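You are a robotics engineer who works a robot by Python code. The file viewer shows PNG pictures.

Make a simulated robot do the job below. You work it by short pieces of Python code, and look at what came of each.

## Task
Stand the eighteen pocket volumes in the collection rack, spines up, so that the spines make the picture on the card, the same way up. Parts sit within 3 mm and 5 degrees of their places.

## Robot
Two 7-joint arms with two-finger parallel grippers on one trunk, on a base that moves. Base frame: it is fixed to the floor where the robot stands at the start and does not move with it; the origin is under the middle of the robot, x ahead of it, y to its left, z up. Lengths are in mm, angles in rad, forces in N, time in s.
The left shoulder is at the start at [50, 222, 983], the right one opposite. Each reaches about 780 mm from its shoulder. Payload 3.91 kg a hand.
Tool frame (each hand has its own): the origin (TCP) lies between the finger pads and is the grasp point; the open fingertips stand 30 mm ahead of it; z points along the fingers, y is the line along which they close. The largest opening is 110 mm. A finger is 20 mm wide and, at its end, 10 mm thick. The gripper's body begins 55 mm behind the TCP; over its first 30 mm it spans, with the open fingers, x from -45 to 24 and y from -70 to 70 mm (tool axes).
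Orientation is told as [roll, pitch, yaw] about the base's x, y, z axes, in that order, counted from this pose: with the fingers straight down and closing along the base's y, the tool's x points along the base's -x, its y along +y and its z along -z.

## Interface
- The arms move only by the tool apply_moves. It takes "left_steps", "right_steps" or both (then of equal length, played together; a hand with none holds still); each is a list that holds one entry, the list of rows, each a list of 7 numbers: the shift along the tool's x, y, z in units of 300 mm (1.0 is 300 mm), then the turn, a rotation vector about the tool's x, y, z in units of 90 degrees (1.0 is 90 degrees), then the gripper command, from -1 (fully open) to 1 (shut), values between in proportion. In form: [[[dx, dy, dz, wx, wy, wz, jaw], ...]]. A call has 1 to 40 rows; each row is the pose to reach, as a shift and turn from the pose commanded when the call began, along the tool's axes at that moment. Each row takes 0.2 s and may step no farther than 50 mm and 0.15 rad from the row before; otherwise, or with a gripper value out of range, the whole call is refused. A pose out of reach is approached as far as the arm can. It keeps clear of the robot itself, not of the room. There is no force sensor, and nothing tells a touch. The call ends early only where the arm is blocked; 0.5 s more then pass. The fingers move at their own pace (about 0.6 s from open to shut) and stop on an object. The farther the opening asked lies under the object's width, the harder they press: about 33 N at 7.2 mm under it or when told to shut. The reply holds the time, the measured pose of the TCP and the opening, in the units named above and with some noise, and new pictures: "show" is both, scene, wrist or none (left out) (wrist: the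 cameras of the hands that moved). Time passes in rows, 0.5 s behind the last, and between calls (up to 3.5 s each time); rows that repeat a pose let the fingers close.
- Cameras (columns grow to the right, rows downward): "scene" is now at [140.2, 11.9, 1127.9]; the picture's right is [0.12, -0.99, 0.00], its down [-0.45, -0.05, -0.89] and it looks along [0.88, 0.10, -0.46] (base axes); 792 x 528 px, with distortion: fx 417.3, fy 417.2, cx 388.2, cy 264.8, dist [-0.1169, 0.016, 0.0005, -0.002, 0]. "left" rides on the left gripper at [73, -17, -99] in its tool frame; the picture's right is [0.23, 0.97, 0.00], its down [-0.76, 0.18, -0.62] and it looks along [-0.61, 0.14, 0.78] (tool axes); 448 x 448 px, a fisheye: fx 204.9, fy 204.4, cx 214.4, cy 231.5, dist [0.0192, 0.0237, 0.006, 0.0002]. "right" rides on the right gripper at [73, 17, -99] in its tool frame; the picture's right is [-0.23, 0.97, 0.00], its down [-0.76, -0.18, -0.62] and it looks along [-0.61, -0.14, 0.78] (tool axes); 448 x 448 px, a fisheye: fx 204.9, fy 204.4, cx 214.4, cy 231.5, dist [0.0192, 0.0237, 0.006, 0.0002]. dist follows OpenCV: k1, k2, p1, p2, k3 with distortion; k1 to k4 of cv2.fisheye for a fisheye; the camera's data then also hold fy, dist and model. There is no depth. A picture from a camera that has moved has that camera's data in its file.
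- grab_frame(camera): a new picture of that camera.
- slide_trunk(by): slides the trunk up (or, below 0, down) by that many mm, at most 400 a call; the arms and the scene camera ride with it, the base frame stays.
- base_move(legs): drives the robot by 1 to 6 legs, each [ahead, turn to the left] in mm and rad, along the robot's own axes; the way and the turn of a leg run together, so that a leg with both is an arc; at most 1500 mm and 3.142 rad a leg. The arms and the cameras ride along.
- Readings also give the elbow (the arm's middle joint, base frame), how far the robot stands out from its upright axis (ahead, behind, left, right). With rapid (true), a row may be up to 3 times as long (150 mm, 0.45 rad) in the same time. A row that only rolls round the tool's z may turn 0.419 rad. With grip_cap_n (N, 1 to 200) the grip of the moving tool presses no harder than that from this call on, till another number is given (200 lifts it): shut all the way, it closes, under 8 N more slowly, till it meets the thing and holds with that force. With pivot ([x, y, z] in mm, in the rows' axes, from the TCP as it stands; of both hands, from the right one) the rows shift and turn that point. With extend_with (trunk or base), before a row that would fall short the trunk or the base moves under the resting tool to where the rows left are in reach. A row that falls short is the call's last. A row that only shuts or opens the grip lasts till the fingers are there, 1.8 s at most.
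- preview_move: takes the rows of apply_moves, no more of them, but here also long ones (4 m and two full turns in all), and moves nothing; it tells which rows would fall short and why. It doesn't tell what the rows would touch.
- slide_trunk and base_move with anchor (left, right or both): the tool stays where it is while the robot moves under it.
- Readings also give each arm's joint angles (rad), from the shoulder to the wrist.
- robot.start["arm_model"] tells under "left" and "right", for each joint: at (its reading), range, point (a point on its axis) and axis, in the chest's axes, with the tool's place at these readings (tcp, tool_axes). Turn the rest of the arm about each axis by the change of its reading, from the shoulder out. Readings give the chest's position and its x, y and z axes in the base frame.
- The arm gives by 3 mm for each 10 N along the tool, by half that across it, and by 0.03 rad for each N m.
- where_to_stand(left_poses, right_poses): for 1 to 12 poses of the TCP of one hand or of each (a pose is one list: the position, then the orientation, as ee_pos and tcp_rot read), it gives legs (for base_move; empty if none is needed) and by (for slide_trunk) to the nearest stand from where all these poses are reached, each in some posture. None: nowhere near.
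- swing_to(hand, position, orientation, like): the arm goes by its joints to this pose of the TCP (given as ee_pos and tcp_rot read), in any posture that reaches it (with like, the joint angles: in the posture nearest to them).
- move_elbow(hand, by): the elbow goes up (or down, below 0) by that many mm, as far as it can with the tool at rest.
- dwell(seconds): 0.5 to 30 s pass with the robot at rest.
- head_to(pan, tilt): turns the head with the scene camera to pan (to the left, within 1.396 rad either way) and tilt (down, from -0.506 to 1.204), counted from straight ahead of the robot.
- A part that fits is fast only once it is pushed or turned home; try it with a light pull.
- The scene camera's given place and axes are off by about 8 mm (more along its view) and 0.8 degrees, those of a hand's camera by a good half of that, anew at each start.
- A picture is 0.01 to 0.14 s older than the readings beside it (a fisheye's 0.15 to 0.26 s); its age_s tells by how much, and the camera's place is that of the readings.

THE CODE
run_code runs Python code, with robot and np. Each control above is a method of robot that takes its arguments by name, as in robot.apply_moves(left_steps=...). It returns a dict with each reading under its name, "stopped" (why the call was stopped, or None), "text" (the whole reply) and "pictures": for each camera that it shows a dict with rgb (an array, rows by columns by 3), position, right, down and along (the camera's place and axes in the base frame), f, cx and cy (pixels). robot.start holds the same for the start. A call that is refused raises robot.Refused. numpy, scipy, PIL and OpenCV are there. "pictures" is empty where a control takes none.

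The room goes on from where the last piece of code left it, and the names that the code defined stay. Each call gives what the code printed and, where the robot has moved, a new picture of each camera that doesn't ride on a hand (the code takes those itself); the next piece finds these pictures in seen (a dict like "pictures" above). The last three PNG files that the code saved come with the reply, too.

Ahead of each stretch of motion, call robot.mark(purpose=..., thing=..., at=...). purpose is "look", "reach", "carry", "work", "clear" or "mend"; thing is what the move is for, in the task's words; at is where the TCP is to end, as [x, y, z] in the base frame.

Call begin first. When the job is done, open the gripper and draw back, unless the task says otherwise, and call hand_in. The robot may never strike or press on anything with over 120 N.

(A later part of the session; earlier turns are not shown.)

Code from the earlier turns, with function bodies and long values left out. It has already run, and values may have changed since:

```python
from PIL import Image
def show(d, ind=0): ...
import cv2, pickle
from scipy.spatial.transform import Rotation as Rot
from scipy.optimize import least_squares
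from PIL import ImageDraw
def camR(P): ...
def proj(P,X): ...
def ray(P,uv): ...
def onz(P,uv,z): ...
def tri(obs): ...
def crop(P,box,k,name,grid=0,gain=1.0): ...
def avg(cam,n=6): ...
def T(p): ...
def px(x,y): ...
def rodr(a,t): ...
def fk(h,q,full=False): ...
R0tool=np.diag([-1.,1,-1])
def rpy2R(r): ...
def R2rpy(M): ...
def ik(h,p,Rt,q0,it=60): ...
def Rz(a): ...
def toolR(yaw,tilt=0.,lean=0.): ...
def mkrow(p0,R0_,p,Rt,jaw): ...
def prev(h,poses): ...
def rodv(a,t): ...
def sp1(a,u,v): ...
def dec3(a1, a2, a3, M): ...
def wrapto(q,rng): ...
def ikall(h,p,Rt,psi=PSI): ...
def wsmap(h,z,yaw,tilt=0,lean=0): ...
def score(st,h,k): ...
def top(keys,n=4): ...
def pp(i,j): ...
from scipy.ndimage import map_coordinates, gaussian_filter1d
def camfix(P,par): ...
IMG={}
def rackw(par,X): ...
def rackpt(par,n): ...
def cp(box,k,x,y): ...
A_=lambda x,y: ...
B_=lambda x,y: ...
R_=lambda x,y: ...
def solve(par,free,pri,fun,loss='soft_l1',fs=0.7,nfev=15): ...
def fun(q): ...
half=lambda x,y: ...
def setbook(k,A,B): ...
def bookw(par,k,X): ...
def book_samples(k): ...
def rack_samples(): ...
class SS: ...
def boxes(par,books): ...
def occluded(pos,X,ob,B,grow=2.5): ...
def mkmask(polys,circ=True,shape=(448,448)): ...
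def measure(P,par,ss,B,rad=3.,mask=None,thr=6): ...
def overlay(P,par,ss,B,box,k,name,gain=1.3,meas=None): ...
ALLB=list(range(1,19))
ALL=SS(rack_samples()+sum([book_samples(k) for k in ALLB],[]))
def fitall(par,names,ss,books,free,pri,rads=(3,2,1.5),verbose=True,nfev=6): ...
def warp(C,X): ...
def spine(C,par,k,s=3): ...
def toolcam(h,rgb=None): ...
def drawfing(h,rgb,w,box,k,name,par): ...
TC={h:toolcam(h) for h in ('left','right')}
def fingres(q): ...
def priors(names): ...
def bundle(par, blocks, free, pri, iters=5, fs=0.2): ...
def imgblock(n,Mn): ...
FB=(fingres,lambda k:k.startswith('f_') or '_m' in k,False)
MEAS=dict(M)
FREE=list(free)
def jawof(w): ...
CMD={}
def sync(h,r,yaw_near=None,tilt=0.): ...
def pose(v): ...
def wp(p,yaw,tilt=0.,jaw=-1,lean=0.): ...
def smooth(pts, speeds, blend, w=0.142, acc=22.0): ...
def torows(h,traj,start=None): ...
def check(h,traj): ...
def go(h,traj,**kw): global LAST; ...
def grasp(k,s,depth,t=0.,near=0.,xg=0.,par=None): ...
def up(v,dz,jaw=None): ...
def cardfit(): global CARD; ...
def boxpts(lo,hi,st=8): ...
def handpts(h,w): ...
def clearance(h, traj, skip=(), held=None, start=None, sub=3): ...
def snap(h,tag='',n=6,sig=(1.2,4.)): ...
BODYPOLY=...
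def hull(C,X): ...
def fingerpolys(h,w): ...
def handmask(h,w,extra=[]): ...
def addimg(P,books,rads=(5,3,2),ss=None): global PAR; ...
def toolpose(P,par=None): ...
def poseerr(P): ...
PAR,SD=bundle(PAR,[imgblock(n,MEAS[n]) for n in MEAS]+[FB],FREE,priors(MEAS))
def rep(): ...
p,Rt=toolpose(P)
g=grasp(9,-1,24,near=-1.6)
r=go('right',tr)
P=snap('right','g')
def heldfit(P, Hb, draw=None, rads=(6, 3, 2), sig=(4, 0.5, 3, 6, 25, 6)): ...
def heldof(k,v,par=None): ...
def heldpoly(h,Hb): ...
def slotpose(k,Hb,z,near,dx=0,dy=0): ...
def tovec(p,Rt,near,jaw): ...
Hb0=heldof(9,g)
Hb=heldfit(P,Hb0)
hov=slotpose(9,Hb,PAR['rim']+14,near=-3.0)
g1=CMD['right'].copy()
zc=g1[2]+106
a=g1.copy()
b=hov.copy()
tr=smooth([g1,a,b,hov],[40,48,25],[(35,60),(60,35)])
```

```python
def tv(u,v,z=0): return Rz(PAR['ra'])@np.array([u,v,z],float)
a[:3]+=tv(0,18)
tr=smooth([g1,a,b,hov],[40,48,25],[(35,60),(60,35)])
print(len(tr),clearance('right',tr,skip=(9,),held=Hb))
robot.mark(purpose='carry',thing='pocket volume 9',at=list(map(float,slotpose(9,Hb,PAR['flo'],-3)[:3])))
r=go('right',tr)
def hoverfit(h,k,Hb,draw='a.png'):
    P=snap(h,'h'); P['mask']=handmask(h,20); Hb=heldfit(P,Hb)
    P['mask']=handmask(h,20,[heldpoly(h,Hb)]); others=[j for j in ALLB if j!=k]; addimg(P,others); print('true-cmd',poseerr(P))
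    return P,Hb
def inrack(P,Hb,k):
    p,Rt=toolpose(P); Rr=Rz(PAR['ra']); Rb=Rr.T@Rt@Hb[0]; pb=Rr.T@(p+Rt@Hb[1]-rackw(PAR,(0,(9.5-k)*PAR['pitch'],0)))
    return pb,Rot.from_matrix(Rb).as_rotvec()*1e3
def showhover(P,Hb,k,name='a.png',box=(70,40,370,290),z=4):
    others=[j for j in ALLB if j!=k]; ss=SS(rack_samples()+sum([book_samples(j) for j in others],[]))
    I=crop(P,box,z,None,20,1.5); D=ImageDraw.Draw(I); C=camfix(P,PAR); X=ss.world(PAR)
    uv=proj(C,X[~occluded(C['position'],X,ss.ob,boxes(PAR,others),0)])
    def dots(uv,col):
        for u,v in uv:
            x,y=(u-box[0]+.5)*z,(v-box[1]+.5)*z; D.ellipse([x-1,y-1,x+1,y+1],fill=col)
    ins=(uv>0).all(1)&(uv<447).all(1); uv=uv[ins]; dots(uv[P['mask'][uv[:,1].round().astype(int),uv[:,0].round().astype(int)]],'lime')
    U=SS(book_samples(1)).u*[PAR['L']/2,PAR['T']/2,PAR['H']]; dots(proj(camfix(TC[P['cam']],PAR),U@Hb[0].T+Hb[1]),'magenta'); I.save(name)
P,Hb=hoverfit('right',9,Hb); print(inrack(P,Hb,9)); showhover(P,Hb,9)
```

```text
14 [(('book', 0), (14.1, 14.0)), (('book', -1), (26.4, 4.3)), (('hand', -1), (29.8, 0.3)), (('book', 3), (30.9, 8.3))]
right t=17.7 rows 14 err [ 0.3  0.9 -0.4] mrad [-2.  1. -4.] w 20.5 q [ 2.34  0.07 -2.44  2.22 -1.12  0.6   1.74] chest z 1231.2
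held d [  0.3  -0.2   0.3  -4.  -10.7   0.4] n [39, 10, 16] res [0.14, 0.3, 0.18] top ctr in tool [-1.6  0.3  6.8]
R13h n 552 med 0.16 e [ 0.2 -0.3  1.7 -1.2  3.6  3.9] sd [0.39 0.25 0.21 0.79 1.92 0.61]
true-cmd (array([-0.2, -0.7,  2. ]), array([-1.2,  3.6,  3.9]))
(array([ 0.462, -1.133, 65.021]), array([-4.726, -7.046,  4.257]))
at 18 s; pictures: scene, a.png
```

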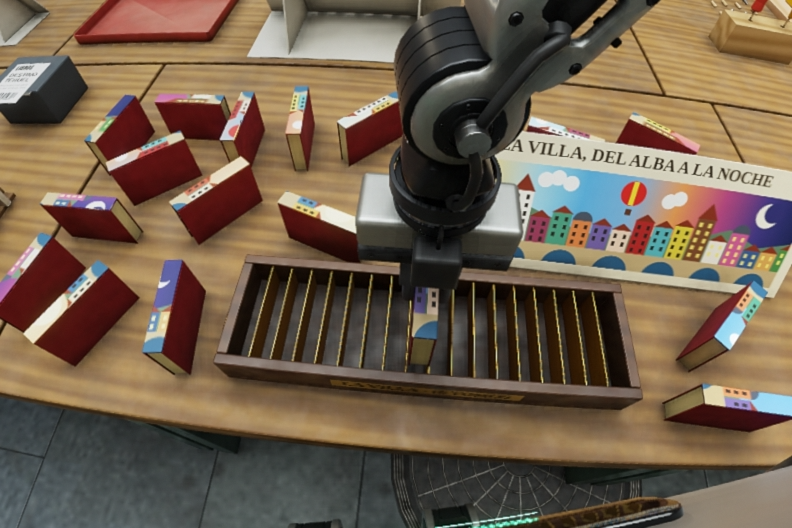

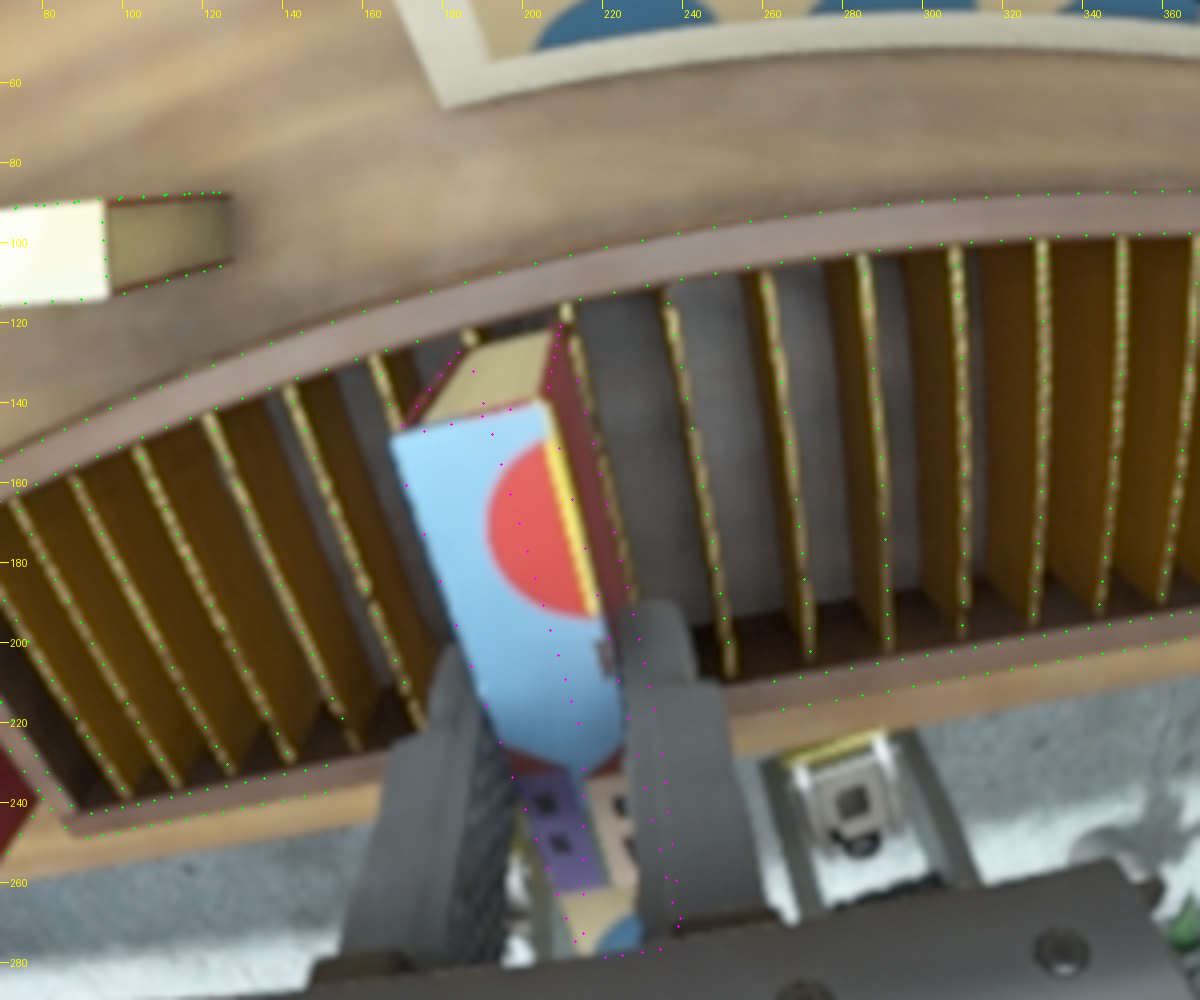

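```python
def rebundle(it=3):
    global PAR,SD
    PAR,SD=bundle(PAR,[imgblock(n,MEAS[n]) for n in MEAS]+[FB],FREE,priors(MEAS),iters=it)
rebundle(); rep()
SIGH=(4,.4,3,4,5,4)
Pg=IMG['R12g']; Hg=heldfit(Pg,Hb0,sig=SIGH); Hb=heldfit(P,Hb0,sig=SIGH)
print(poseerr(P),inrack(P,Hg,9),inrack(P,Hb,9))
Sx=avg('scene'); Sx.update(name='S3',cam='scene'); IMG['S3']=Sx
Sx['mask']=mkmask([[(350,0),(350,275),(400,300),(405,372),(442,372),(460,295),(530,270),(640,0)]],False,(528,792)); addimg(Sx,[k for k in ALLB if k!=9])
p,Rt=toolpose(P); Cs=camfix(Sx,PAR); U=SS(book_samples(1)).u*[PAR['L']/2,PAR['T']/2,PAR['H']]
box=(385,270,465,385); z=10; I=crop(Sx,box,z,None,10,1.5); D=ImageDraw.Draw(I)
for X,col in (((U@Hb[0].T+Hb[1])@Rt.T+p,'magenta'),(SS(rack_samples()).world(PAR),'lime')):
    for u,v in proj(Cs,X): x,y=(u-box[0]+.5)*z,(v-box[1]+.5)*z; D.ellipse([x-2,y-2,x+2,y+2],fill=col)
I.save('a.png'); showhover(P,Hb,9,'b.png',(160,100,260,200),10)
```

```text
zt=859.15(1.0) rx=651.08(0.5) ry=76.00(0.5) ra=0.1236(0.0) ha=210.52(0.3) hb=56.55(0.1) wall=10.34(0.1) rim=48.72(0.2) hd=45.10(0.3) pitch=23.36(0.0) flo=8.15(0.3) L=109.47(0.2) T=20.84(0.1) H=74.03(0.2) scene_m0=2.15(0.9) scene_m1=3.06(0.9) scene_m2=9.14(1.1) scene_m3=-16.25(0.9) scene_m4=5.88(1.3) scene_m5=1.80(1.1) left_m0=-4.69(0.3) left_m1=1.47(0.5) left_m2=4.20(1.1) left_m3=1.78(1.5) left_m4=-5.14(1.4) left_m5=1.79(1.3) right_m0=3.43(0.3) right_m1=-3.51(0.4) right_m2=-1.38(1.0) right_m3=-3.56(1.2) right_m4=-8.48(1.2) right_m5=-0.19(1.2) f_w=-0.58(0.2) f_o=1.22(0.4) f_z=-0.16(0.5)
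held d [-1.6 -0.2 -0.9  1.1  0.2 -1.6] n [42, 10, 16] res [0.13, 0.24, 0.06] top ctr in tool [-1.6  0.2  6.9]
held d [-1.4 -0.4 -0.4 -2.  -0.6 -0.3] n [39, 10, 16] res [0.16, 0.32, 0.21] top ctr in tool [-1.4  0.3  6.3]
(array([-0.4, -0.8,  1.6]), array([-1.2,  3.1,  3.7])) (array([-0.564, -0.738, 64.657]), array([-1.472,  3.341,  4.293])) (array([-0.343, -1.105, 65.21 ]), array([-4.609,  2.579,  5.558]))
S3 n 1238 med 0.15 e [ 0.5  0.2 -0.4 -0.   0.2  0.2] sd [0.23 0.23 0.18 0.36 0.54 0.23]
at 18 s; pictures: a.png, b.png
```

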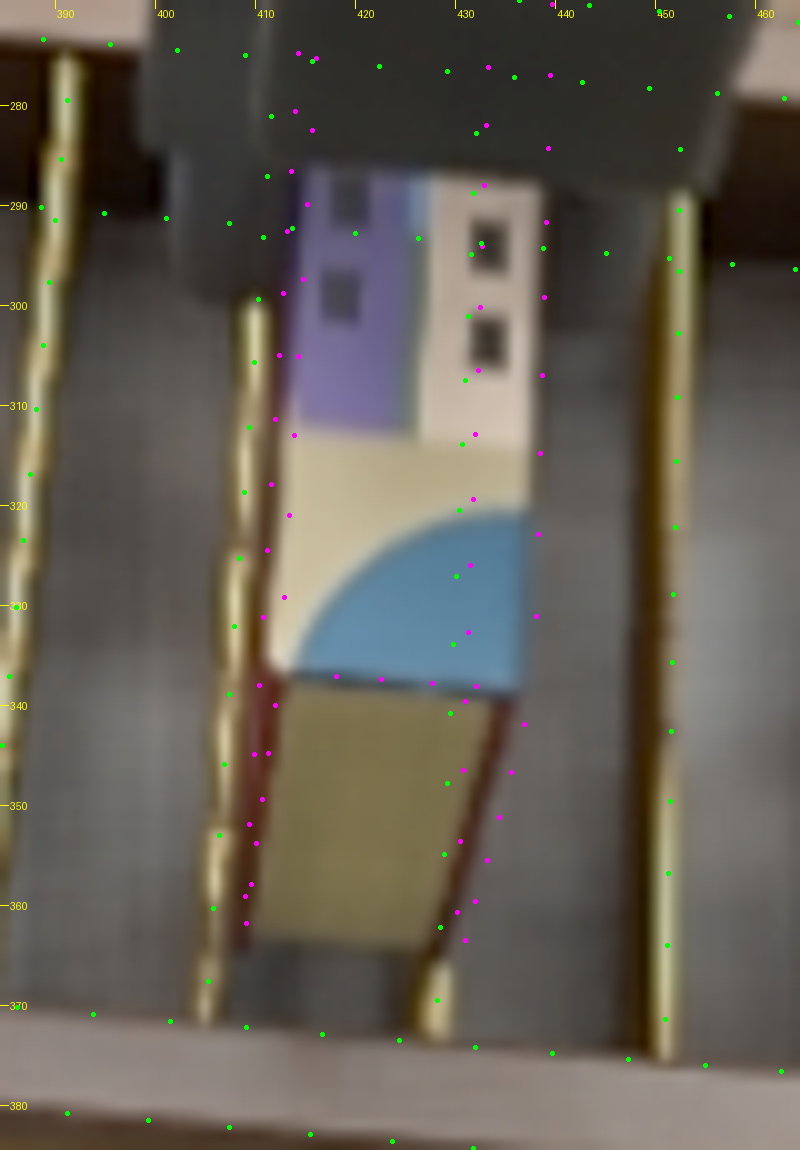

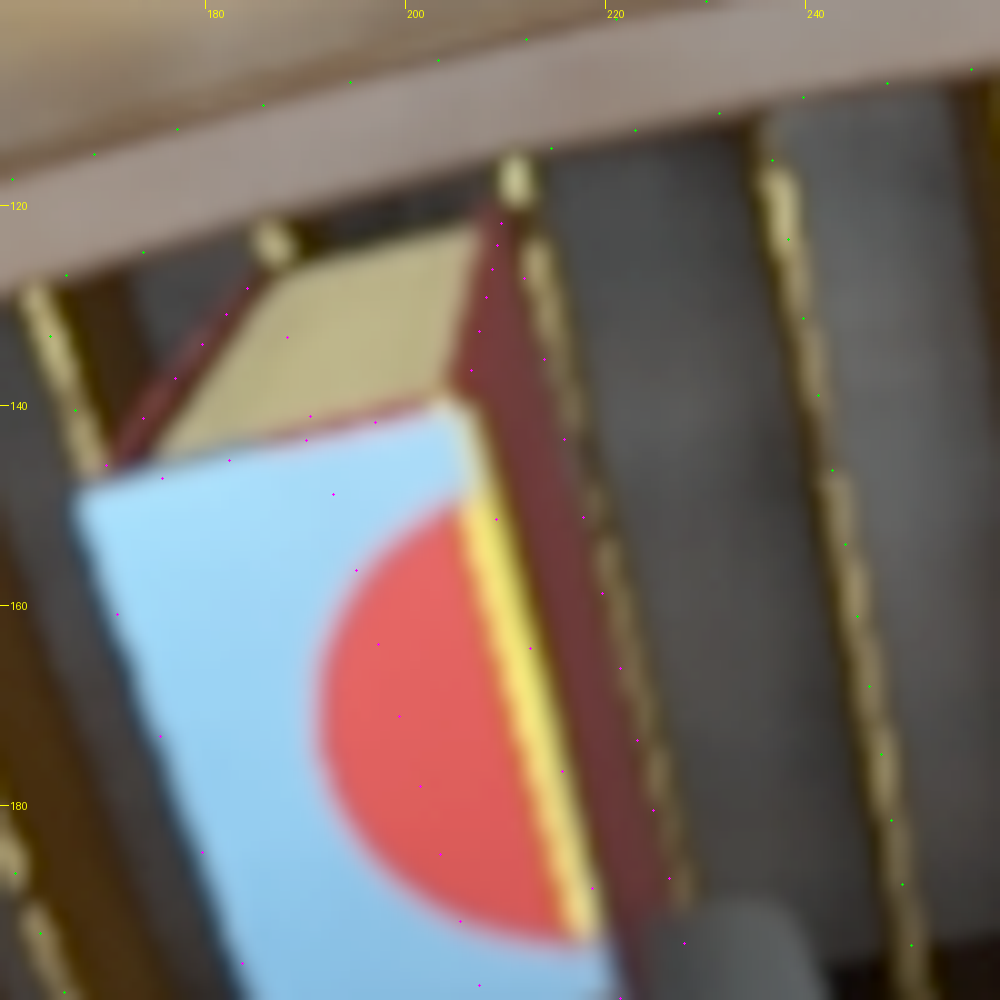

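```python
print(P['age_s'],P['read'])
P2,Hb2=hoverfit('right',9,Hb0); Hb2=heldfit(P2,Hb0,sig=SIGH)
print(P2['age_s'],P2['read'],np.abs(P2['rgb'].astype(float)-P['rgb']).mean(),P2['std'])
print(inrack(P2,Hg,9),inrack(P2,Hb2,9))
print('cam in rack',(Cs['position']-rackw(PAR,(0,0,0)))@Rz(PAR['ra']))
def rect(C,zs,k,xr=(-75,75),yr=(-40,40),s=6):
    X,Y=np.meshgrid(np.arange(xr[1],xr[0],-1/s),np.arange(yr[1],yr[0],-1/s)+(9.5-k)*PAR['pitch'],indexing='ij')
    im=warp(C,rackw(PAR,np.stack([X,Y,0*X+zs],-1))); im=(255*(im/255.)**(1/1.6)).astype(np.uint8)
    for y in (-35.04,-11.68,11.68,35.04): im[::12,int(round((yr[1]-y)*s))]=(0,255,0)
    for x in (-PAR['hb'],PAR['hb']): im[int(round((xr[1]-x)*s)),::12]=(0,255,0)
    return im
Image.fromarray(np.hstack([rect(camfix(P2,PAR),PAR['hd'],9),rect(camfix(P2,PAR),65,9),rect(Cs,PAR['hd'],9),rect(Cs,65,9)])).save('a.png')
```

```text
0.251 {'position': array([ 726.,   82., 1101.]), 'right': array([-0.105, -0.994,  0.001]), 'down': array([-0.778,  0.083,  0.622]), 'along': array([-0.619,  0.065, -0.783])}
held d [-1.3 -0.4 -0.5 -2.9 -8.  -1.2] n [39, 10, 16] res [0.14, 0.31, 0.17] top ctr in tool [-1.3  0.3  6.4]
R14h n 554 med 0.16 e [-0.1 -0.4  1.4 -1.2  3.1  3.7] sd [0.39 0.25 0.21 0.8  1.92 0.61]
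true-cmd (array([-0.4, -0.8,  1.6]), array([-1.2,  3.1,  3.7]))
held d [-1.4 -0.4 -0.4 -2.1 -0.5 -0.4] n [39, 10, 16] res [0.16, 0.32, 0.2] top ctr in tool [-1.4  0.3  6.3]
0.251 {'position': array([ 726.,   82., 1101.]), 'right': array([-0.105, -0.994,  0.001]), 'down': array([-0.778,  0.083,  0.622]), 'along': array([-0.619,  0.065, -0.783])} 2.456361939306973 1.9350598424825833
(array([-0.564, -0.74 , 64.662]), array([-1.449,  3.348,  4.313])) (array([-0.34 , -1.113, 65.228]), array([-4.637,  2.607,  5.516]))
cam in rack [-185.484   30.31   459.094]
at 18 s; pictures: a.png
```

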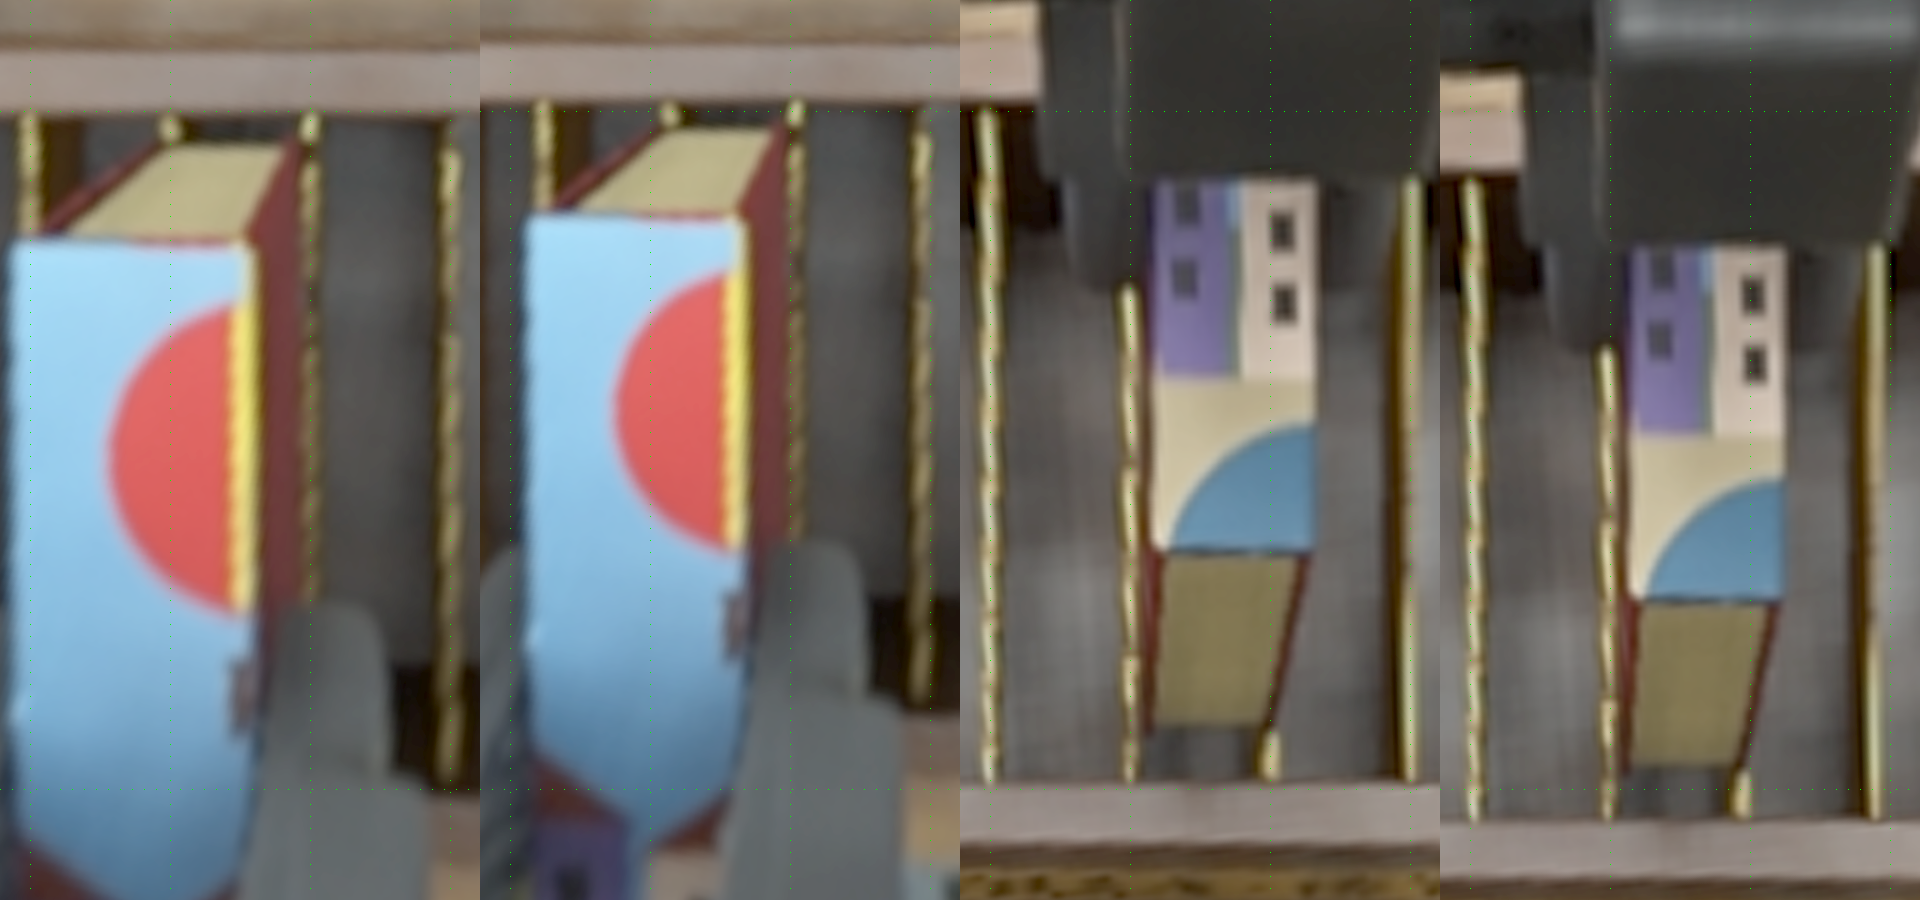

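```python
r=robot.dwell(seconds=0.5); print(r['right_ee_pos'],r['right_tcp_rot'],CMD['right'])
for n in ('R14h',): MEAS.pop(n)
P2,Hb2=hoverfit('right',9,Hb0); Hb2=heldfit(P2,Hb0,sig=SIGH)
print(inrack(P2,Hg,9),inrack(P2,Hb2,9))
Sy=avg('scene'); Sy.update(name='S4',cam='scene',mask=Sx['mask']); IMG['S4']=Sy; addimg(Sy,[k for k in ALLB if k!=9]); Cs=camfix(Sy,PAR)
Image.fromarray(np.hstack([rect(camfix(P2,PAR),PAR['hd'],9),rect(camfix(P2,PAR),63,9),rect(Cs,PAR['hd'],9),rect(Cs,63,9)])).save('a.png')
```

```text
[651.5, 88.6, 1002.4] [0.004, 0.001, -3.018] [ 651.356   88.124 1003.085   -3.016    0.      -0.002    1.   ]
held d [-1.4 -0.3 -0.5 -1.3 -4.5 -1.4] n [40, 10, 16] res [0.14, 0.3, 0.04] top ctr in tool [-1.4  0.3  6.4]
R15h n 549 med 0.17 e [-0.1 -0.8 -1.3 -0.4  0.5 -1.5] sd [0.39 0.25 0.21 0.8  1.93 0.61]
true-cmd (array([-0.2, -0.7, -1.3]), array([-0.4,  0.5, -1.5]))
held d [-1.4 -0.3 -0.4 -1.1 -0.3 -0.7] n [40, 10, 16] res [0.14, 0.31, 0.06] top ctr in tool [-1.4  0.3  6.4]
(array([-0.134, -0.68 , 61.728]), array([-0.99 ,  0.686, -0.909])) (array([ 0.039, -0.943, 62.233]), array([-3.272,  0.199, -0.046]))
S4 n 1239 med 0.15 e [ 0.4  0.1 -0.4  0.   0.1  0.2] sd [0.23 0.23 0.18 0.36 0.54 0.23]
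at 18 s; pictures: scene, a.png
```

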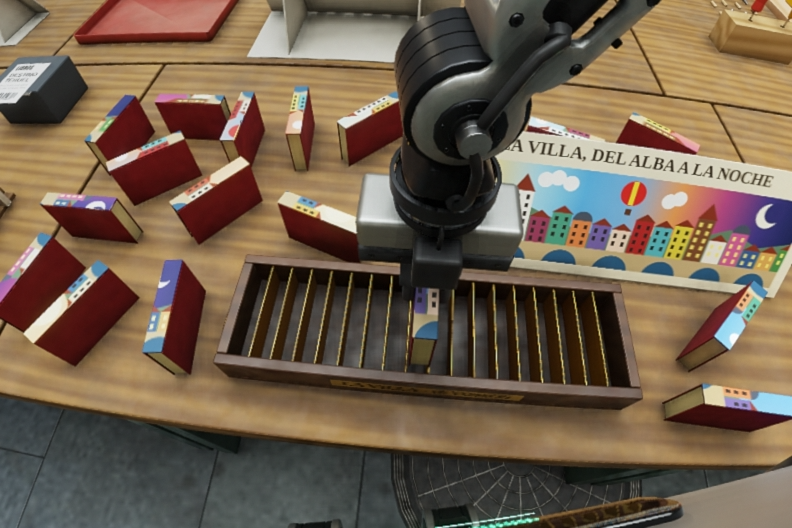

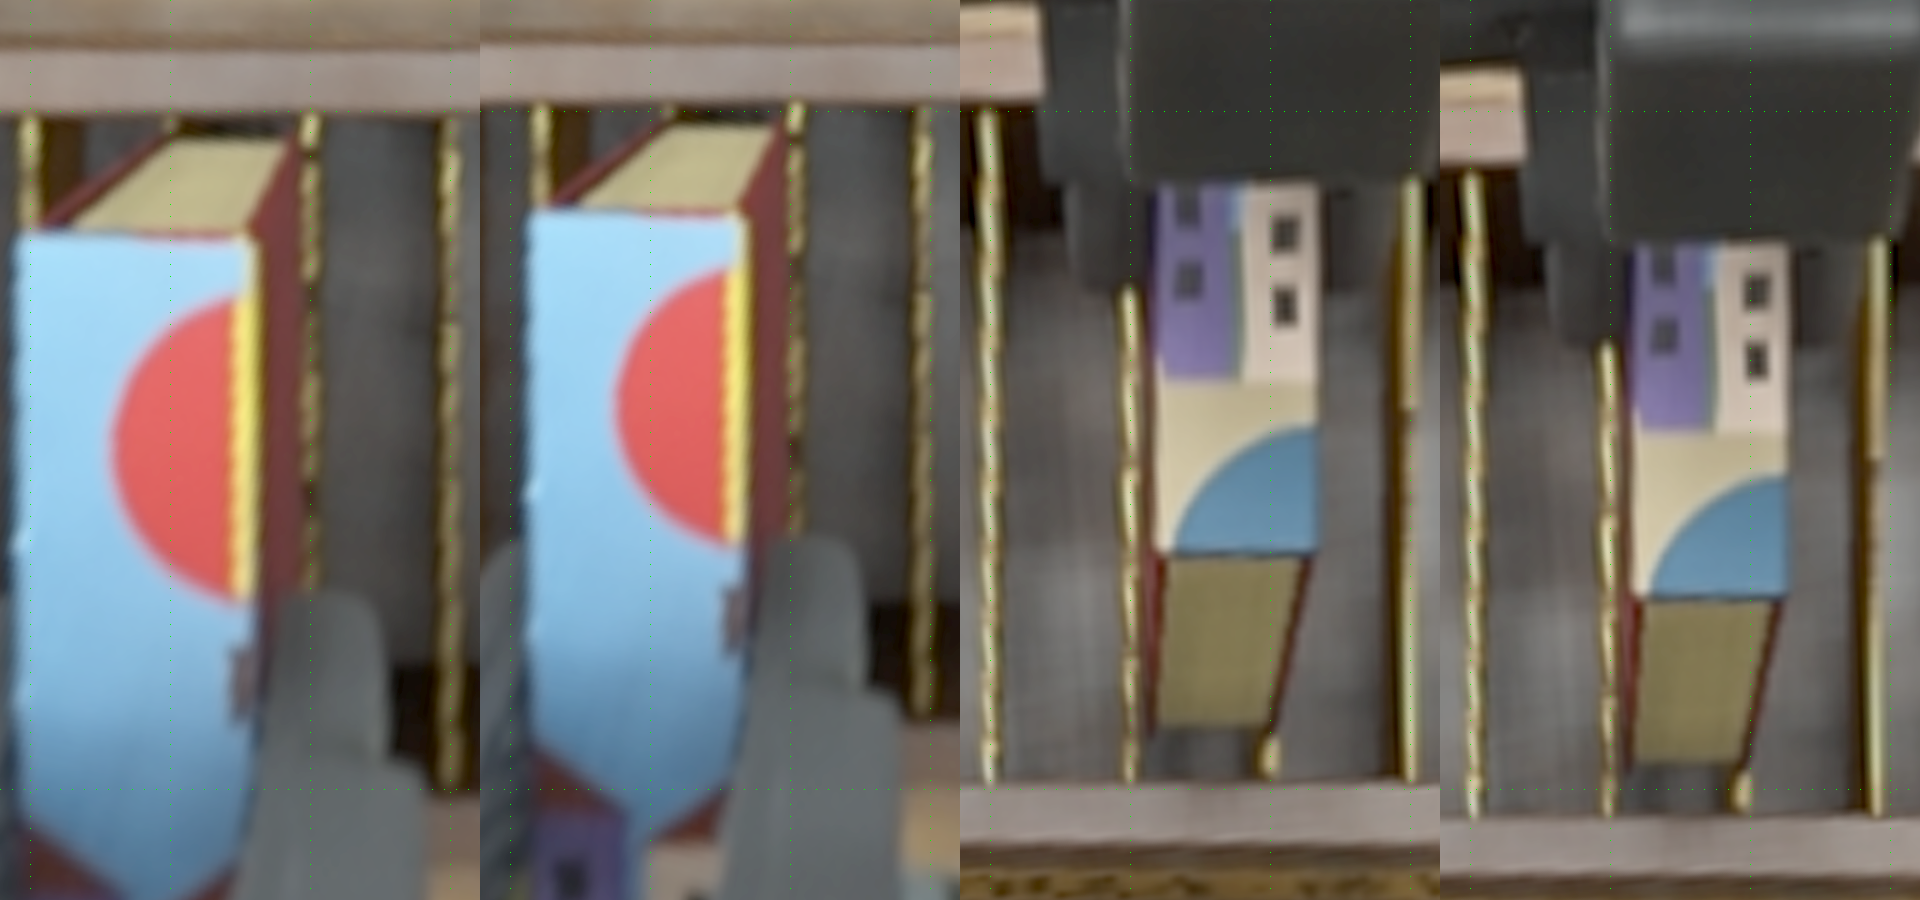

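```python
MEAS.pop('R13h'); MEAS.pop('S3'); IMG['R11']['sig']=(2.5,6); PAR0=dict(PAR)
def corrected(h,P,Hb,k,z,dx=0,dy=0):
    # command that brings the held book to height z over the slot, allowing for the measured error of the arm
    p,Rt=toolpose(P); p0,R0_=pose(P['cmd']); Rw=Rz(PAR['ra'])@Hb[0].T
    pw=rackw(PAR,(dx,(9.5-k)*PAR['pitch']+dy,z))-Rw@Hb[1]
    return tovec(pw-(p-p0),R0_@Rt.T@Rw,P['cmd'][3],1)
Hb=Hb2
c1=corrected('right',P2,Hb,9,PAR['rim']+4); c2=corrected('right',P2,Hb,9,PAR['hd']-8)
print(c1-CMD['right'])
tr=[c1*.6+CMD['right']*.4,c1,c1*.67+c2*.33,c1*.33+c2*.67,c2,c2,c2]
r=go('right',tr)
P3,Hb3=hoverfit('right',9,Hb0); Hb3=heldfit(P3,Hb0,sig=SIGH); print(inrack(P3,Hb3,9)); showhover(P3,Hb3,9,'a.png',(130,80,290,240),6)
```

```text
[-0.138  0.668 -9.507  0.     0.     0.003  0.   ]
right t=19.6 rows 7 err [1.7 1.5 4.2] mrad [ -3. -14.  -3.] w 20.6 q [ 2.26  0.06 -2.44  2.2  -1.27  0.59  1.85] chest z 1231.4
held d [ -2.9  -0.4   0.7  -7.8 -42.4   4.7] n [40, 10, 16] res [0.56, 0.27, 0.38] top ctr in tool [-3.3  0.3  5.3]
R16h n 497 med 0.19 e [ 0.6  0.   4.8 -2.1 -5.1 -1.2] sd [0.38 0.25 0.22 0.86 2.09 0.69]
true-cmd (array([ 1.1, -0.1,  4.4]), array([-2.1, -5.1, -1.2]))
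held d [-3.9 -0.1  0.6 -4.1 -1.4  2.4] n [39, 10, 16] res [0.96, 0.25, 0.73] top ctr in tool [-3.9  0.1  5.4]
(array([-0.617,  0.241, 43.737]), array([-5.305, -6.459,  3.438]))
at 20 s; pictures: scene, a.png
```

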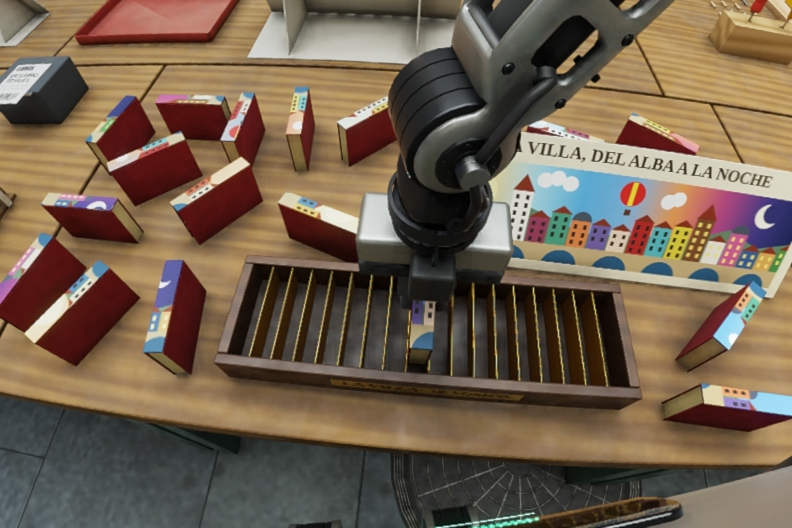

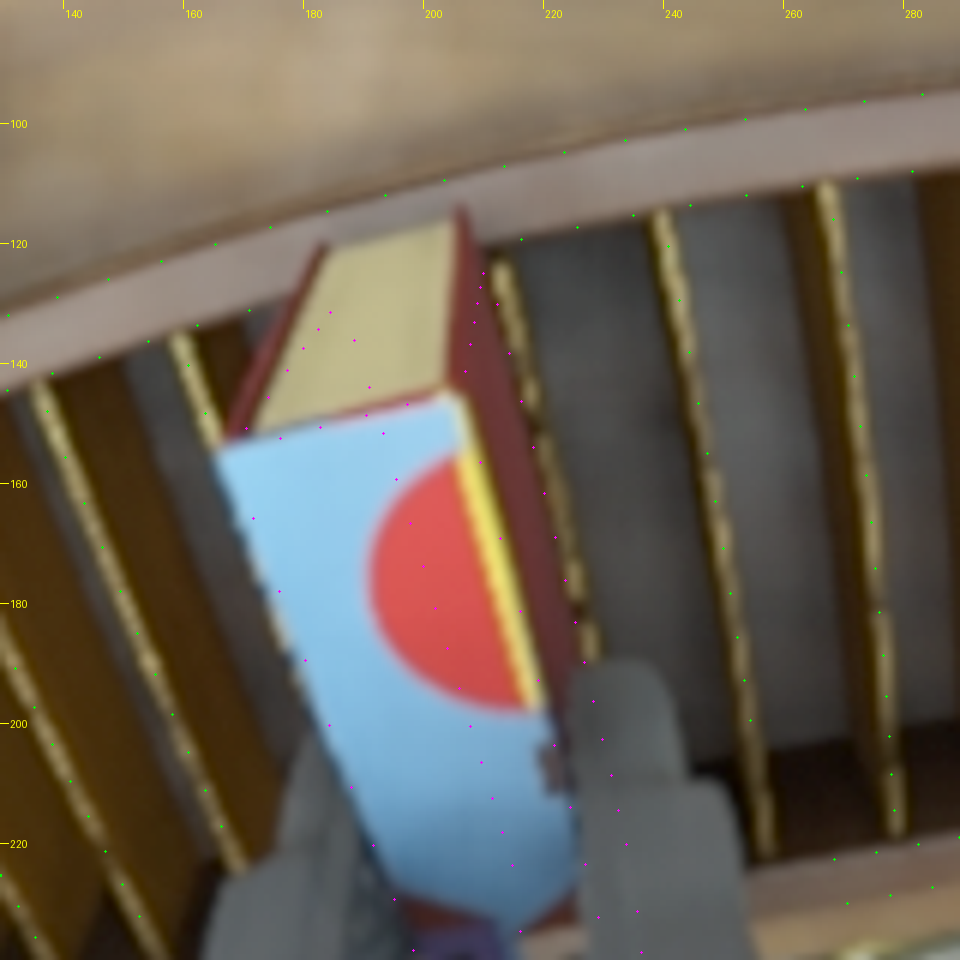

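```python
MEAS.pop('R16h')
def endrect(P,Hb,s=12):
    # rectify the hand picture on the plane of the book's bottom, in the book's frame
    C=camfix(dict(TC[P['cam']],rgb=P['rgb']),PAR); sx=np.sign((Hb[0].T@(C['position']-Hb[1]))[0])
    X,Y=np.meshgrid(np.arange(70,35,-1/s),np.arange(16,-16,-1/s),indexing='ij')
    im=warp(C,np.stack([sx*X,sx*Y,0*X],-1)@Hb[0].T+Hb[1]); im=(255*(im/255.)**(1/1.8)).astype(np.uint8)
    for y in (-10.3,10.3): im[::8,int(round((16-y)*s))]=(0,255,0)
    im[int(round((70-PAR['L']/2)*s)),::8]=(0,255,0); return im
def tableheld(P,k):
    p,Rt=toolpose(P); return Rt.T@Rz(PAR['b%d_a'%k]),Rt.T@(bookw(PAR,k,(0,0,0))-p)
row1=np.hstack([endrect(IMG['R11'],tableheld(IMG['R11'],9)),endrect(Pg,tableheld(Pg,9)),endrect(Pg,Hg),endrect(P2,Hb2)])
Image.fromarray(row1).save('a.png')
Sz=avg('scene'); Sz.update(name='S4',cam='scene'); Cz=camfix(Sz,PAR)
Image.fromarray(np.hstack([rect(camfix(P3,PAR),PAR['rim'],9),rect(Cz,38,9),rect(Cs,PAR['rim'],9),rect(camfix(P2,PAR),PAR['rim'],9)])).save('b.png')
print(tableheld(Pg,9),Hg,Hb2)
```

```text
(array([[ 1.   ,  0.003, -0.   ],
       [ 0.003, -1.   ,  0.   ],
       [-0.   , -0.   , -1.   ]]), array([-0.951,  0.287, 79.953])) (array([[ 1.   ,  0.002,  0.   ],
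       [ 0.002, -1.   ,  0.001],
       [ 0.   , -0.001, -1.   ]]), array([-1.592,  0.108, 80.925])) (array([[ 1.   ,  0.001, -0.   ],
       [ 0.001, -1.   , -0.001],
       [-0.   ,  0.001, -1.   ]]), array([-1.419,  0.373, 80.42 ]))
at 20 s; pictures: a.png, b.png
```

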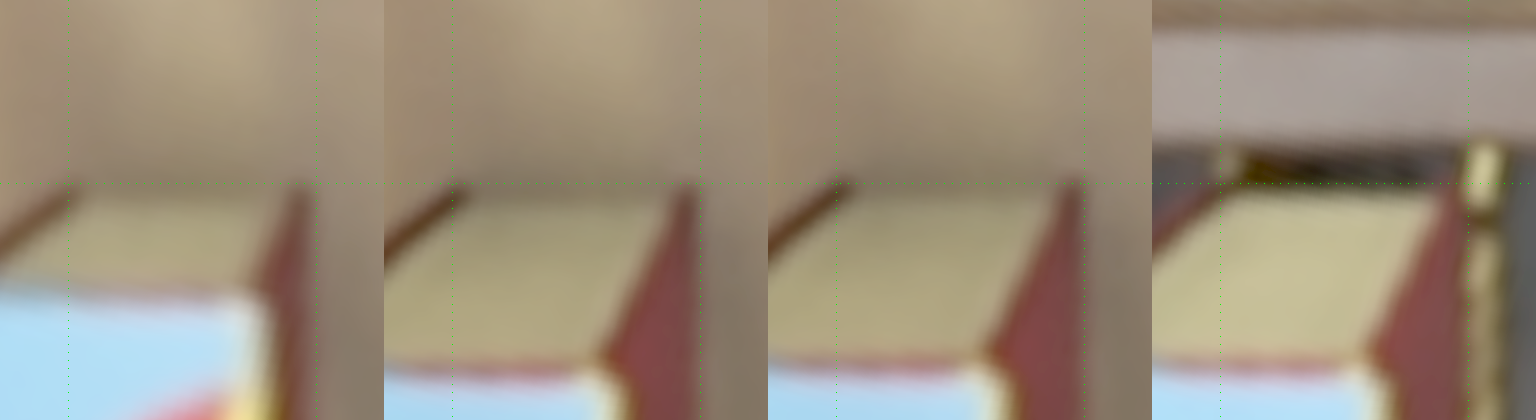

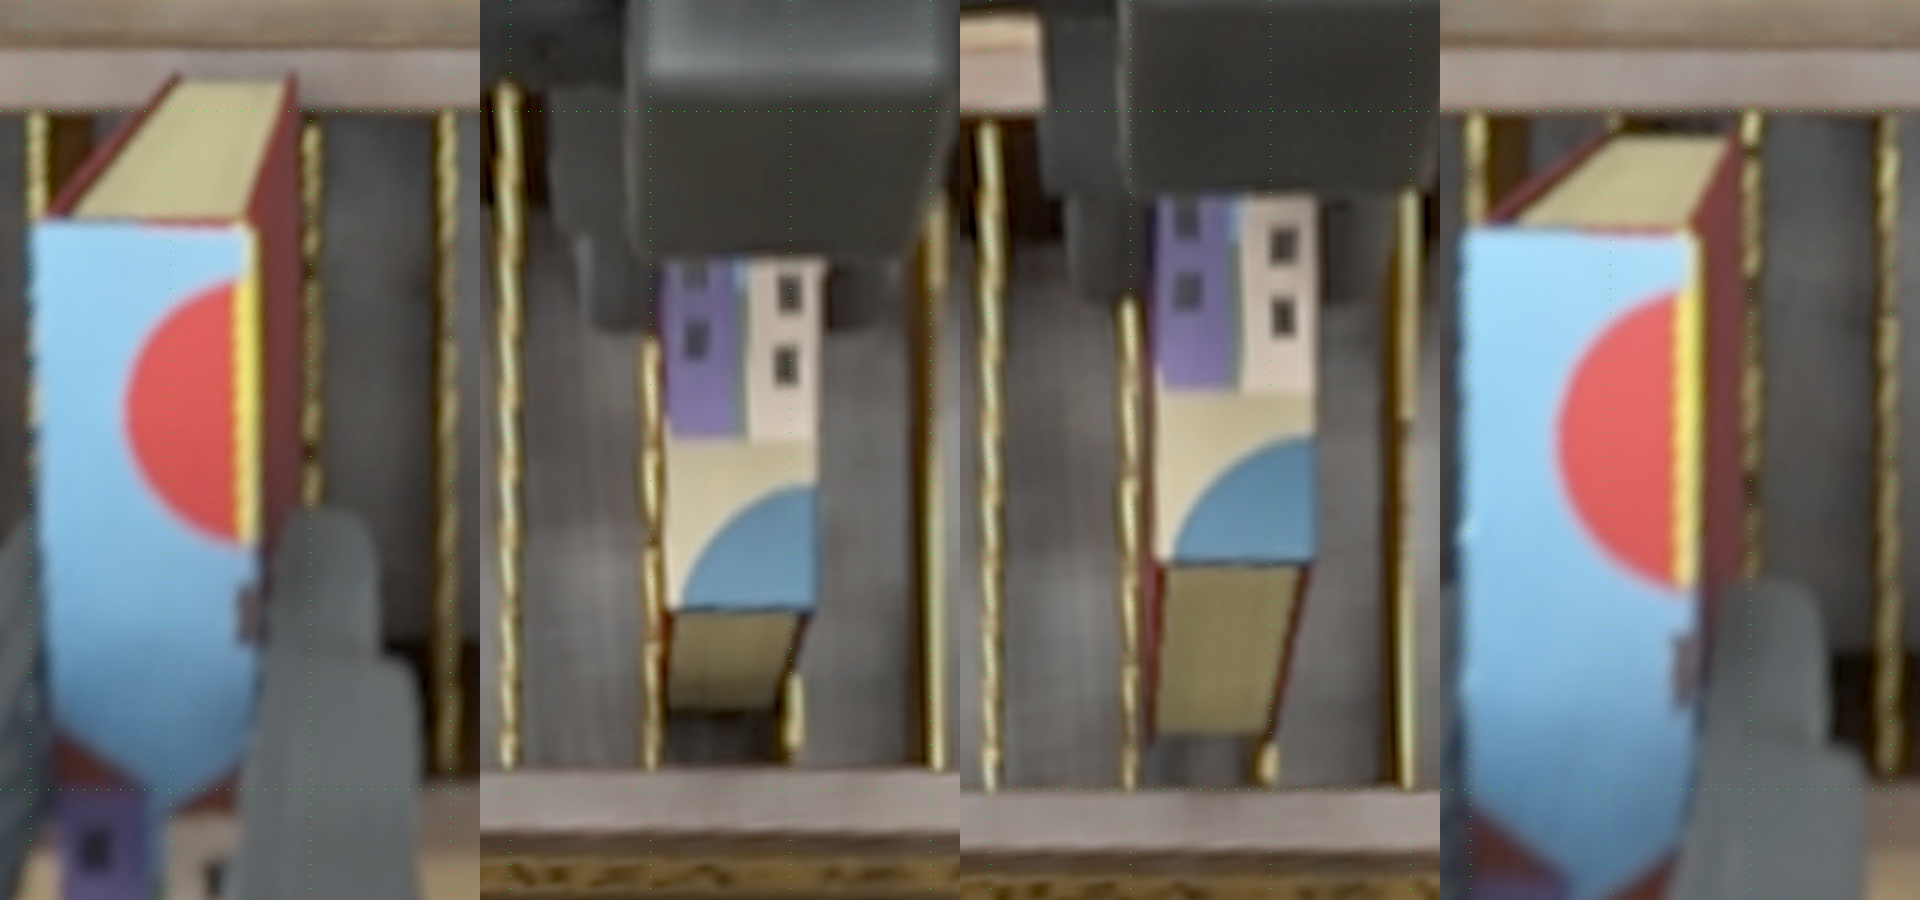

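```python
PI_=1.5
def heldfit(P,Hb,rads=(6,3,2),sig=(4,.4,3,4,20,4),x0=None,verbose=True):
    h=P['cam']; C=camfix(dict(TC[h],rgb=P['rgb']),PAR); L_,T_,H_=PAR['L']/2,PAR['T']/2,PAR['H']
    cb=Hb[0].T@(C['position']-Hb[1]); sx,sy=np.sign(cb[0]),np.sign(cb[1]); S_=[]
    for s in (-1,1):
        for t in np.linspace(-.95,.95,40): S_.append(((t*L_,s*T_,H_),(1,0,0),0))
    for s in (-1,1):
        for t in np.linspace(-.75,.75,10): S_.append(((s*L_,t*T_,H_),(0,1,0),1 if s==sx else 4))
    for t in np.linspace(.05,.9,16): S_.append(((sx*t*L_,sy*(T_-.2),0),(1,0,0),2))
    for t in np.linspace(-.55,.55,10): S_.append(((sx*(L_-PI_),t*T_,0),(0,1,0),3))
    U=np.array([s[0] for s in S_]); Dv=np.array([s[1] for s in S_],float); kd=np.array([s[2] for s in S_])
    ctr=np.array([0,0,H_-10])
    m2=mkmask([BODYPOLY[h]]+[q for i,q in enumerate(fingerpolys(h,20)) if (i>=2)==(h=='right')])
    def Tm(x): 
        Rn=Hb[0]@Rot.from_rotvec(x[3:]*1e-3).as_matrix(); return Rn,Hb[1]+Hb[0]@(ctr+x[:3])-Rn@ctr
    x=np.zeros(6) if x0 is None else np.array(x0,float); im=(P['rgb']/255.)**1.4*255
    for rad in rads:
        Rn,pn=Tm(x); X=U@Rn.T+pn; uv=proj(C,X); t=proj(C,X+Dv@Rn.T)-uv; t/=np.linalg.norm(t,axis=1)[:,None]; n=np.c_[-t[:,1],t[:,0]]
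        n*=np.sign(((proj(C,X+sx*Rn[:,0])-uv)*n).sum(1)*(kd==3)+(kd!=3))[:,None]
        ok=m2[uv[:,1].round().astype(int),uv[:,0].round().astype(int)]; o=np.arange(-rad-2,rad+2.01,.25)
        pts=uv[:,None,None]+o[None,:,None,None]*n[:,None,None]+np.array([-1.5,0,1.5])[None,None,:,None]*t[:,None,None]
        pr=np.stack([map_coordinates(im[...,c],[pts[...,1],pts[...,0]],order=3).mean(2) for c in range(3)],-1)
        gv=gaussian_filter1d(pr,2,axis=1,order=1)*4; gq=np.linalg.norm(gv,axis=-1)
        gq[kd==3]=np.maximum(-gv[kd==3]@np.array([.55,.8,.2]),0)
        pk=(gq>=np.roll(gq,1,1))&(gq>np.roll(gq,-1,1))&(np.abs(o)<=rad); j=np.where(pk,gq*np.exp(-.5*(o/(rad*.8))**2),-1).argmax(1); ii=np.arange(len(j))
        ok&=pk[ii,j]&(gq[ii,j]>np.where(kd==2,4,8)); j=np.clip(j,1,len(o)-2); a,b,c=gq[ii,j-1],gq[ii,j],gq[ii,j+1]
        m=uv+(o[j]+.125*(a-c)/(a-2*b+c-1e-9))[:,None]*n
        if rad>3: ok&=kd!=2
        def f(x):
            Rn,pn=Tm(x); rr=((proj(C,U@Rn.T+pn)-m)*n).sum(1)[ok]*.5; fs=.12*rad
            return np.r_[np.sign(rr)*fs*np.sqrt(np.log1p((rr/fs)**2)),0.5*x/np.array(sig)]
        x=least_squares(f,x).x
    Rn,pn=Tm(x); rr=((proj(C,U@Rn.T+pn)-m)*n).sum(1)
    if verbose: print('held d',x.round(1),'n',[int((ok&(kd==i)).sum()) for i in range(5)],'res',[round(float(np.median(np.abs(rr[ok&(kd==i)]))),2) if (ok&(kd==i)).any() else None for i in range(5)],'top ctr in tool',(Rn@[0,0,H_]+pn).round(1))
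    return Rn,pn
Hg=heldfit(Pg,Hb0); Hb2=heldfit(P2,Hb0); print(inrack(P2,Hb2,9))
Hb3=heldfit(P3,Hb0,sig=(4,.4,3,4,200,4),x0=(-2,0,0,0,-110,0))
def corners(P,Hb,k):
    pb,rv=inrack(P,Hb,k); Rb=Rot.from_rotvec(rv*1e-3).as_matrix()
    return np.array([pb+Rb@[s*PAR['L']/2,0,0] for s in (1,-1)]).round(2)
print(inrack(P3,Hb3,9),corners(P3,Hb3,9),corners(P2,Hb2,9))
showhover(P3,Hb3,9,'a.png',(130,80,290,290),5)
```

```text
held d [-1.6 -0.2 -0.8 -0.2  1.7 -1.5] n [42, 10, 16, 10, 0] res [0.12, 0.24, 0.03, 0.03, None] top ctr in tool [-1.6  0.2  6.7]
held d [-1.4 -0.4 -0.3 -2.4 -2.3 -0.9] n [40, 10, 16, 10, 0] res [0.13, 0.31, 0.17, 0.02, None] top ctr in tool [-1.4  0.3  6.3]
(array([ 0.226, -1.075, 62.342]), array([-4.526, -1.759, -0.196]))
held d [  -1.4   -0.3    0.2   -2.7 -100.3    0.2] n [42, 10, 16, 10, 0] res [0.2, 0.28, 0.93, 0.06, None] top ctr in tool [-2.4  0.3  5.8]
(array([ 8.158,  0.159, 43.757]), array([  -3.921, -105.357,    1.361])) [[ 62.59   0.24  49.51]
 [-46.27   0.07  38.  ]] [[ 54.96  -1.09  62.44]
 [-54.51  -1.06  62.25]]
at 20 s; pictures: a.png
```

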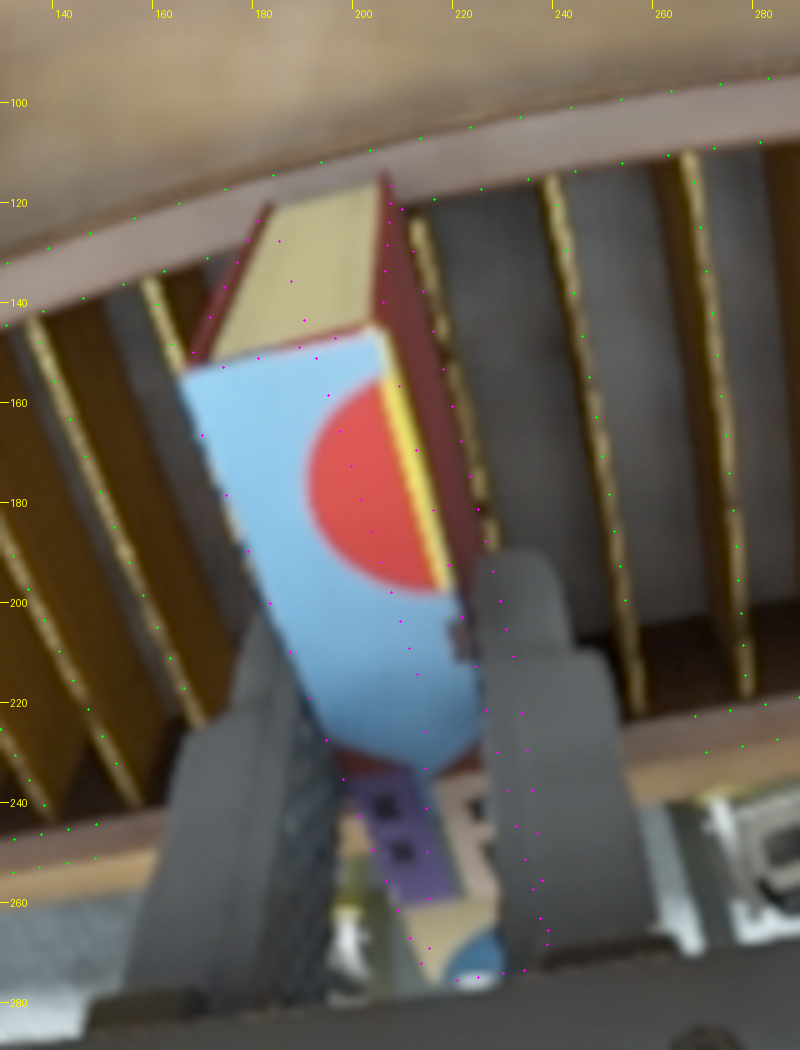

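```python
LC=111.
def slotframe(k,e,th_,zhigh,gap,dy=0.):
    pz=zhigh-LC/2*np.sin(th_); px_=e*(PAR['hb']-gap)-e*(LC/2+np.sin(th_)*(PAR['rim']-pz))/np.cos(th_)
    return Rz(PAR['ra'])@rodr(np.array([0,1.,0]),e*th_),rackw(PAR,(px_,(9.5-k)*PAR['pitch']+dy,pz))
def errof(P):
    p,Rt=toolpose(P); p0,R0_=pose(P['cmd']); return p-p0,Rt@R0_.T
NOERR=(np.zeros(3),np.eye(3))
def cmdfor(F,Hb,err,near,jaw=1):
    Rw=F[0]@Hb[0].T; return tovec(F[1]-Rw@Hb[1]-err[0],err[1].T@Rw,near,jaw)
E=errof(P2); rim=PAR['rim']; ctr=PAR['hb']-LC/2; near=CMD['right'][3]
keysq=[(.1,rim+2,6.),(.1,rim+2,2.5),(.1,rim+1.5,0.2),(.1,rim-1.5,0.),(.09,rim-6,0.2),(.05,rim-15,.6),(.01,rim-26,ctr),(0,PAR['flo']+5,ctr),(0,PAR['flo']+.3,ctr)]
tr=[cmdfor(slotframe(9,-1,*q),Hb3,E,near) for q in keysq]
print(np.array(tr)-CMD['right'])
robot.mark(purpose='mend',thing='pocket volume 9',at=list(map(float,tr[-1][:3])))
r=go('right',tr[:5]+[tr[4]]*2)
P4=snap('right','m'); P4['mask']=handmask('right',20,[heldpoly('right',Hb3)]); addimg(P4,[j for j in ALLB if j!=9]); Hb4=heldfit(P4,Hb3)
print(poseerr(P4),inrack(P4,Hb4,9),corners(P4,Hb4,9)); showhover(P4,Hb4,9,'a.png',(130,80,290,290),5)
```

```text
[[ -0.798  -0.103   7.098  -0.001  -0.      0.002   0.   ]
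 [ -4.272  -0.534   7.098  -0.001  -0.      0.002   0.   ]
 [ -6.504  -0.812   6.598  -0.001  -0.      0.002   0.   ]
 [ -6.404  -0.799   3.598  -0.001  -0.      0.002   0.   ]
 [ -5.187  -0.648  -0.304  -0.001  -0.01    0.002   0.   ]
 [ -1.889  -0.238  -6.987  -0.001  -0.05    0.002   0.   ]
 [  1.034   0.125 -15.794  -0.001  -0.09    0.002   0.   ]
 [  1.557   0.19  -24.843  -0.001  -0.1     0.002   0.   ]
 [  1.557   0.19  -29.543  -0.001  -0.1     0.002   0.   ]]
right t=21.1 rows 7 err [ 0.3 -0.   0.9] mrad [ 3.  7. -2.] w 20.5 q [ 2.15  0.18 -2.35  2.21 -1.38  0.73  1.9 ] chest z 1230.7
R17m n 479 med 0.17 e [ 0.4 -1.3  0.2  0.8  5.2  0.3] sd [0.36 0.25 0.2  0.87 2.02 0.71]
held d [-0.   0.1 -0.4 -0.3 -9.1 -0.6] n [42, 10, 16, 10, 0] res [0.11, 0.25, 0.16, 0.03, None] top ctr in tool [-2.5  0.2  6.1]
(array([-0.1, -1.3,  0.6]), array([0.8, 5.2, 0.3])) (array([ 0.624, -0.34 , 39.274]), array([  1.587, -94.593,   1.104])) [[ 55.11  -0.28  44.44]
 [-53.86  -0.4   34.1 ]]
at 21 s; pictures: scene, a.png
```

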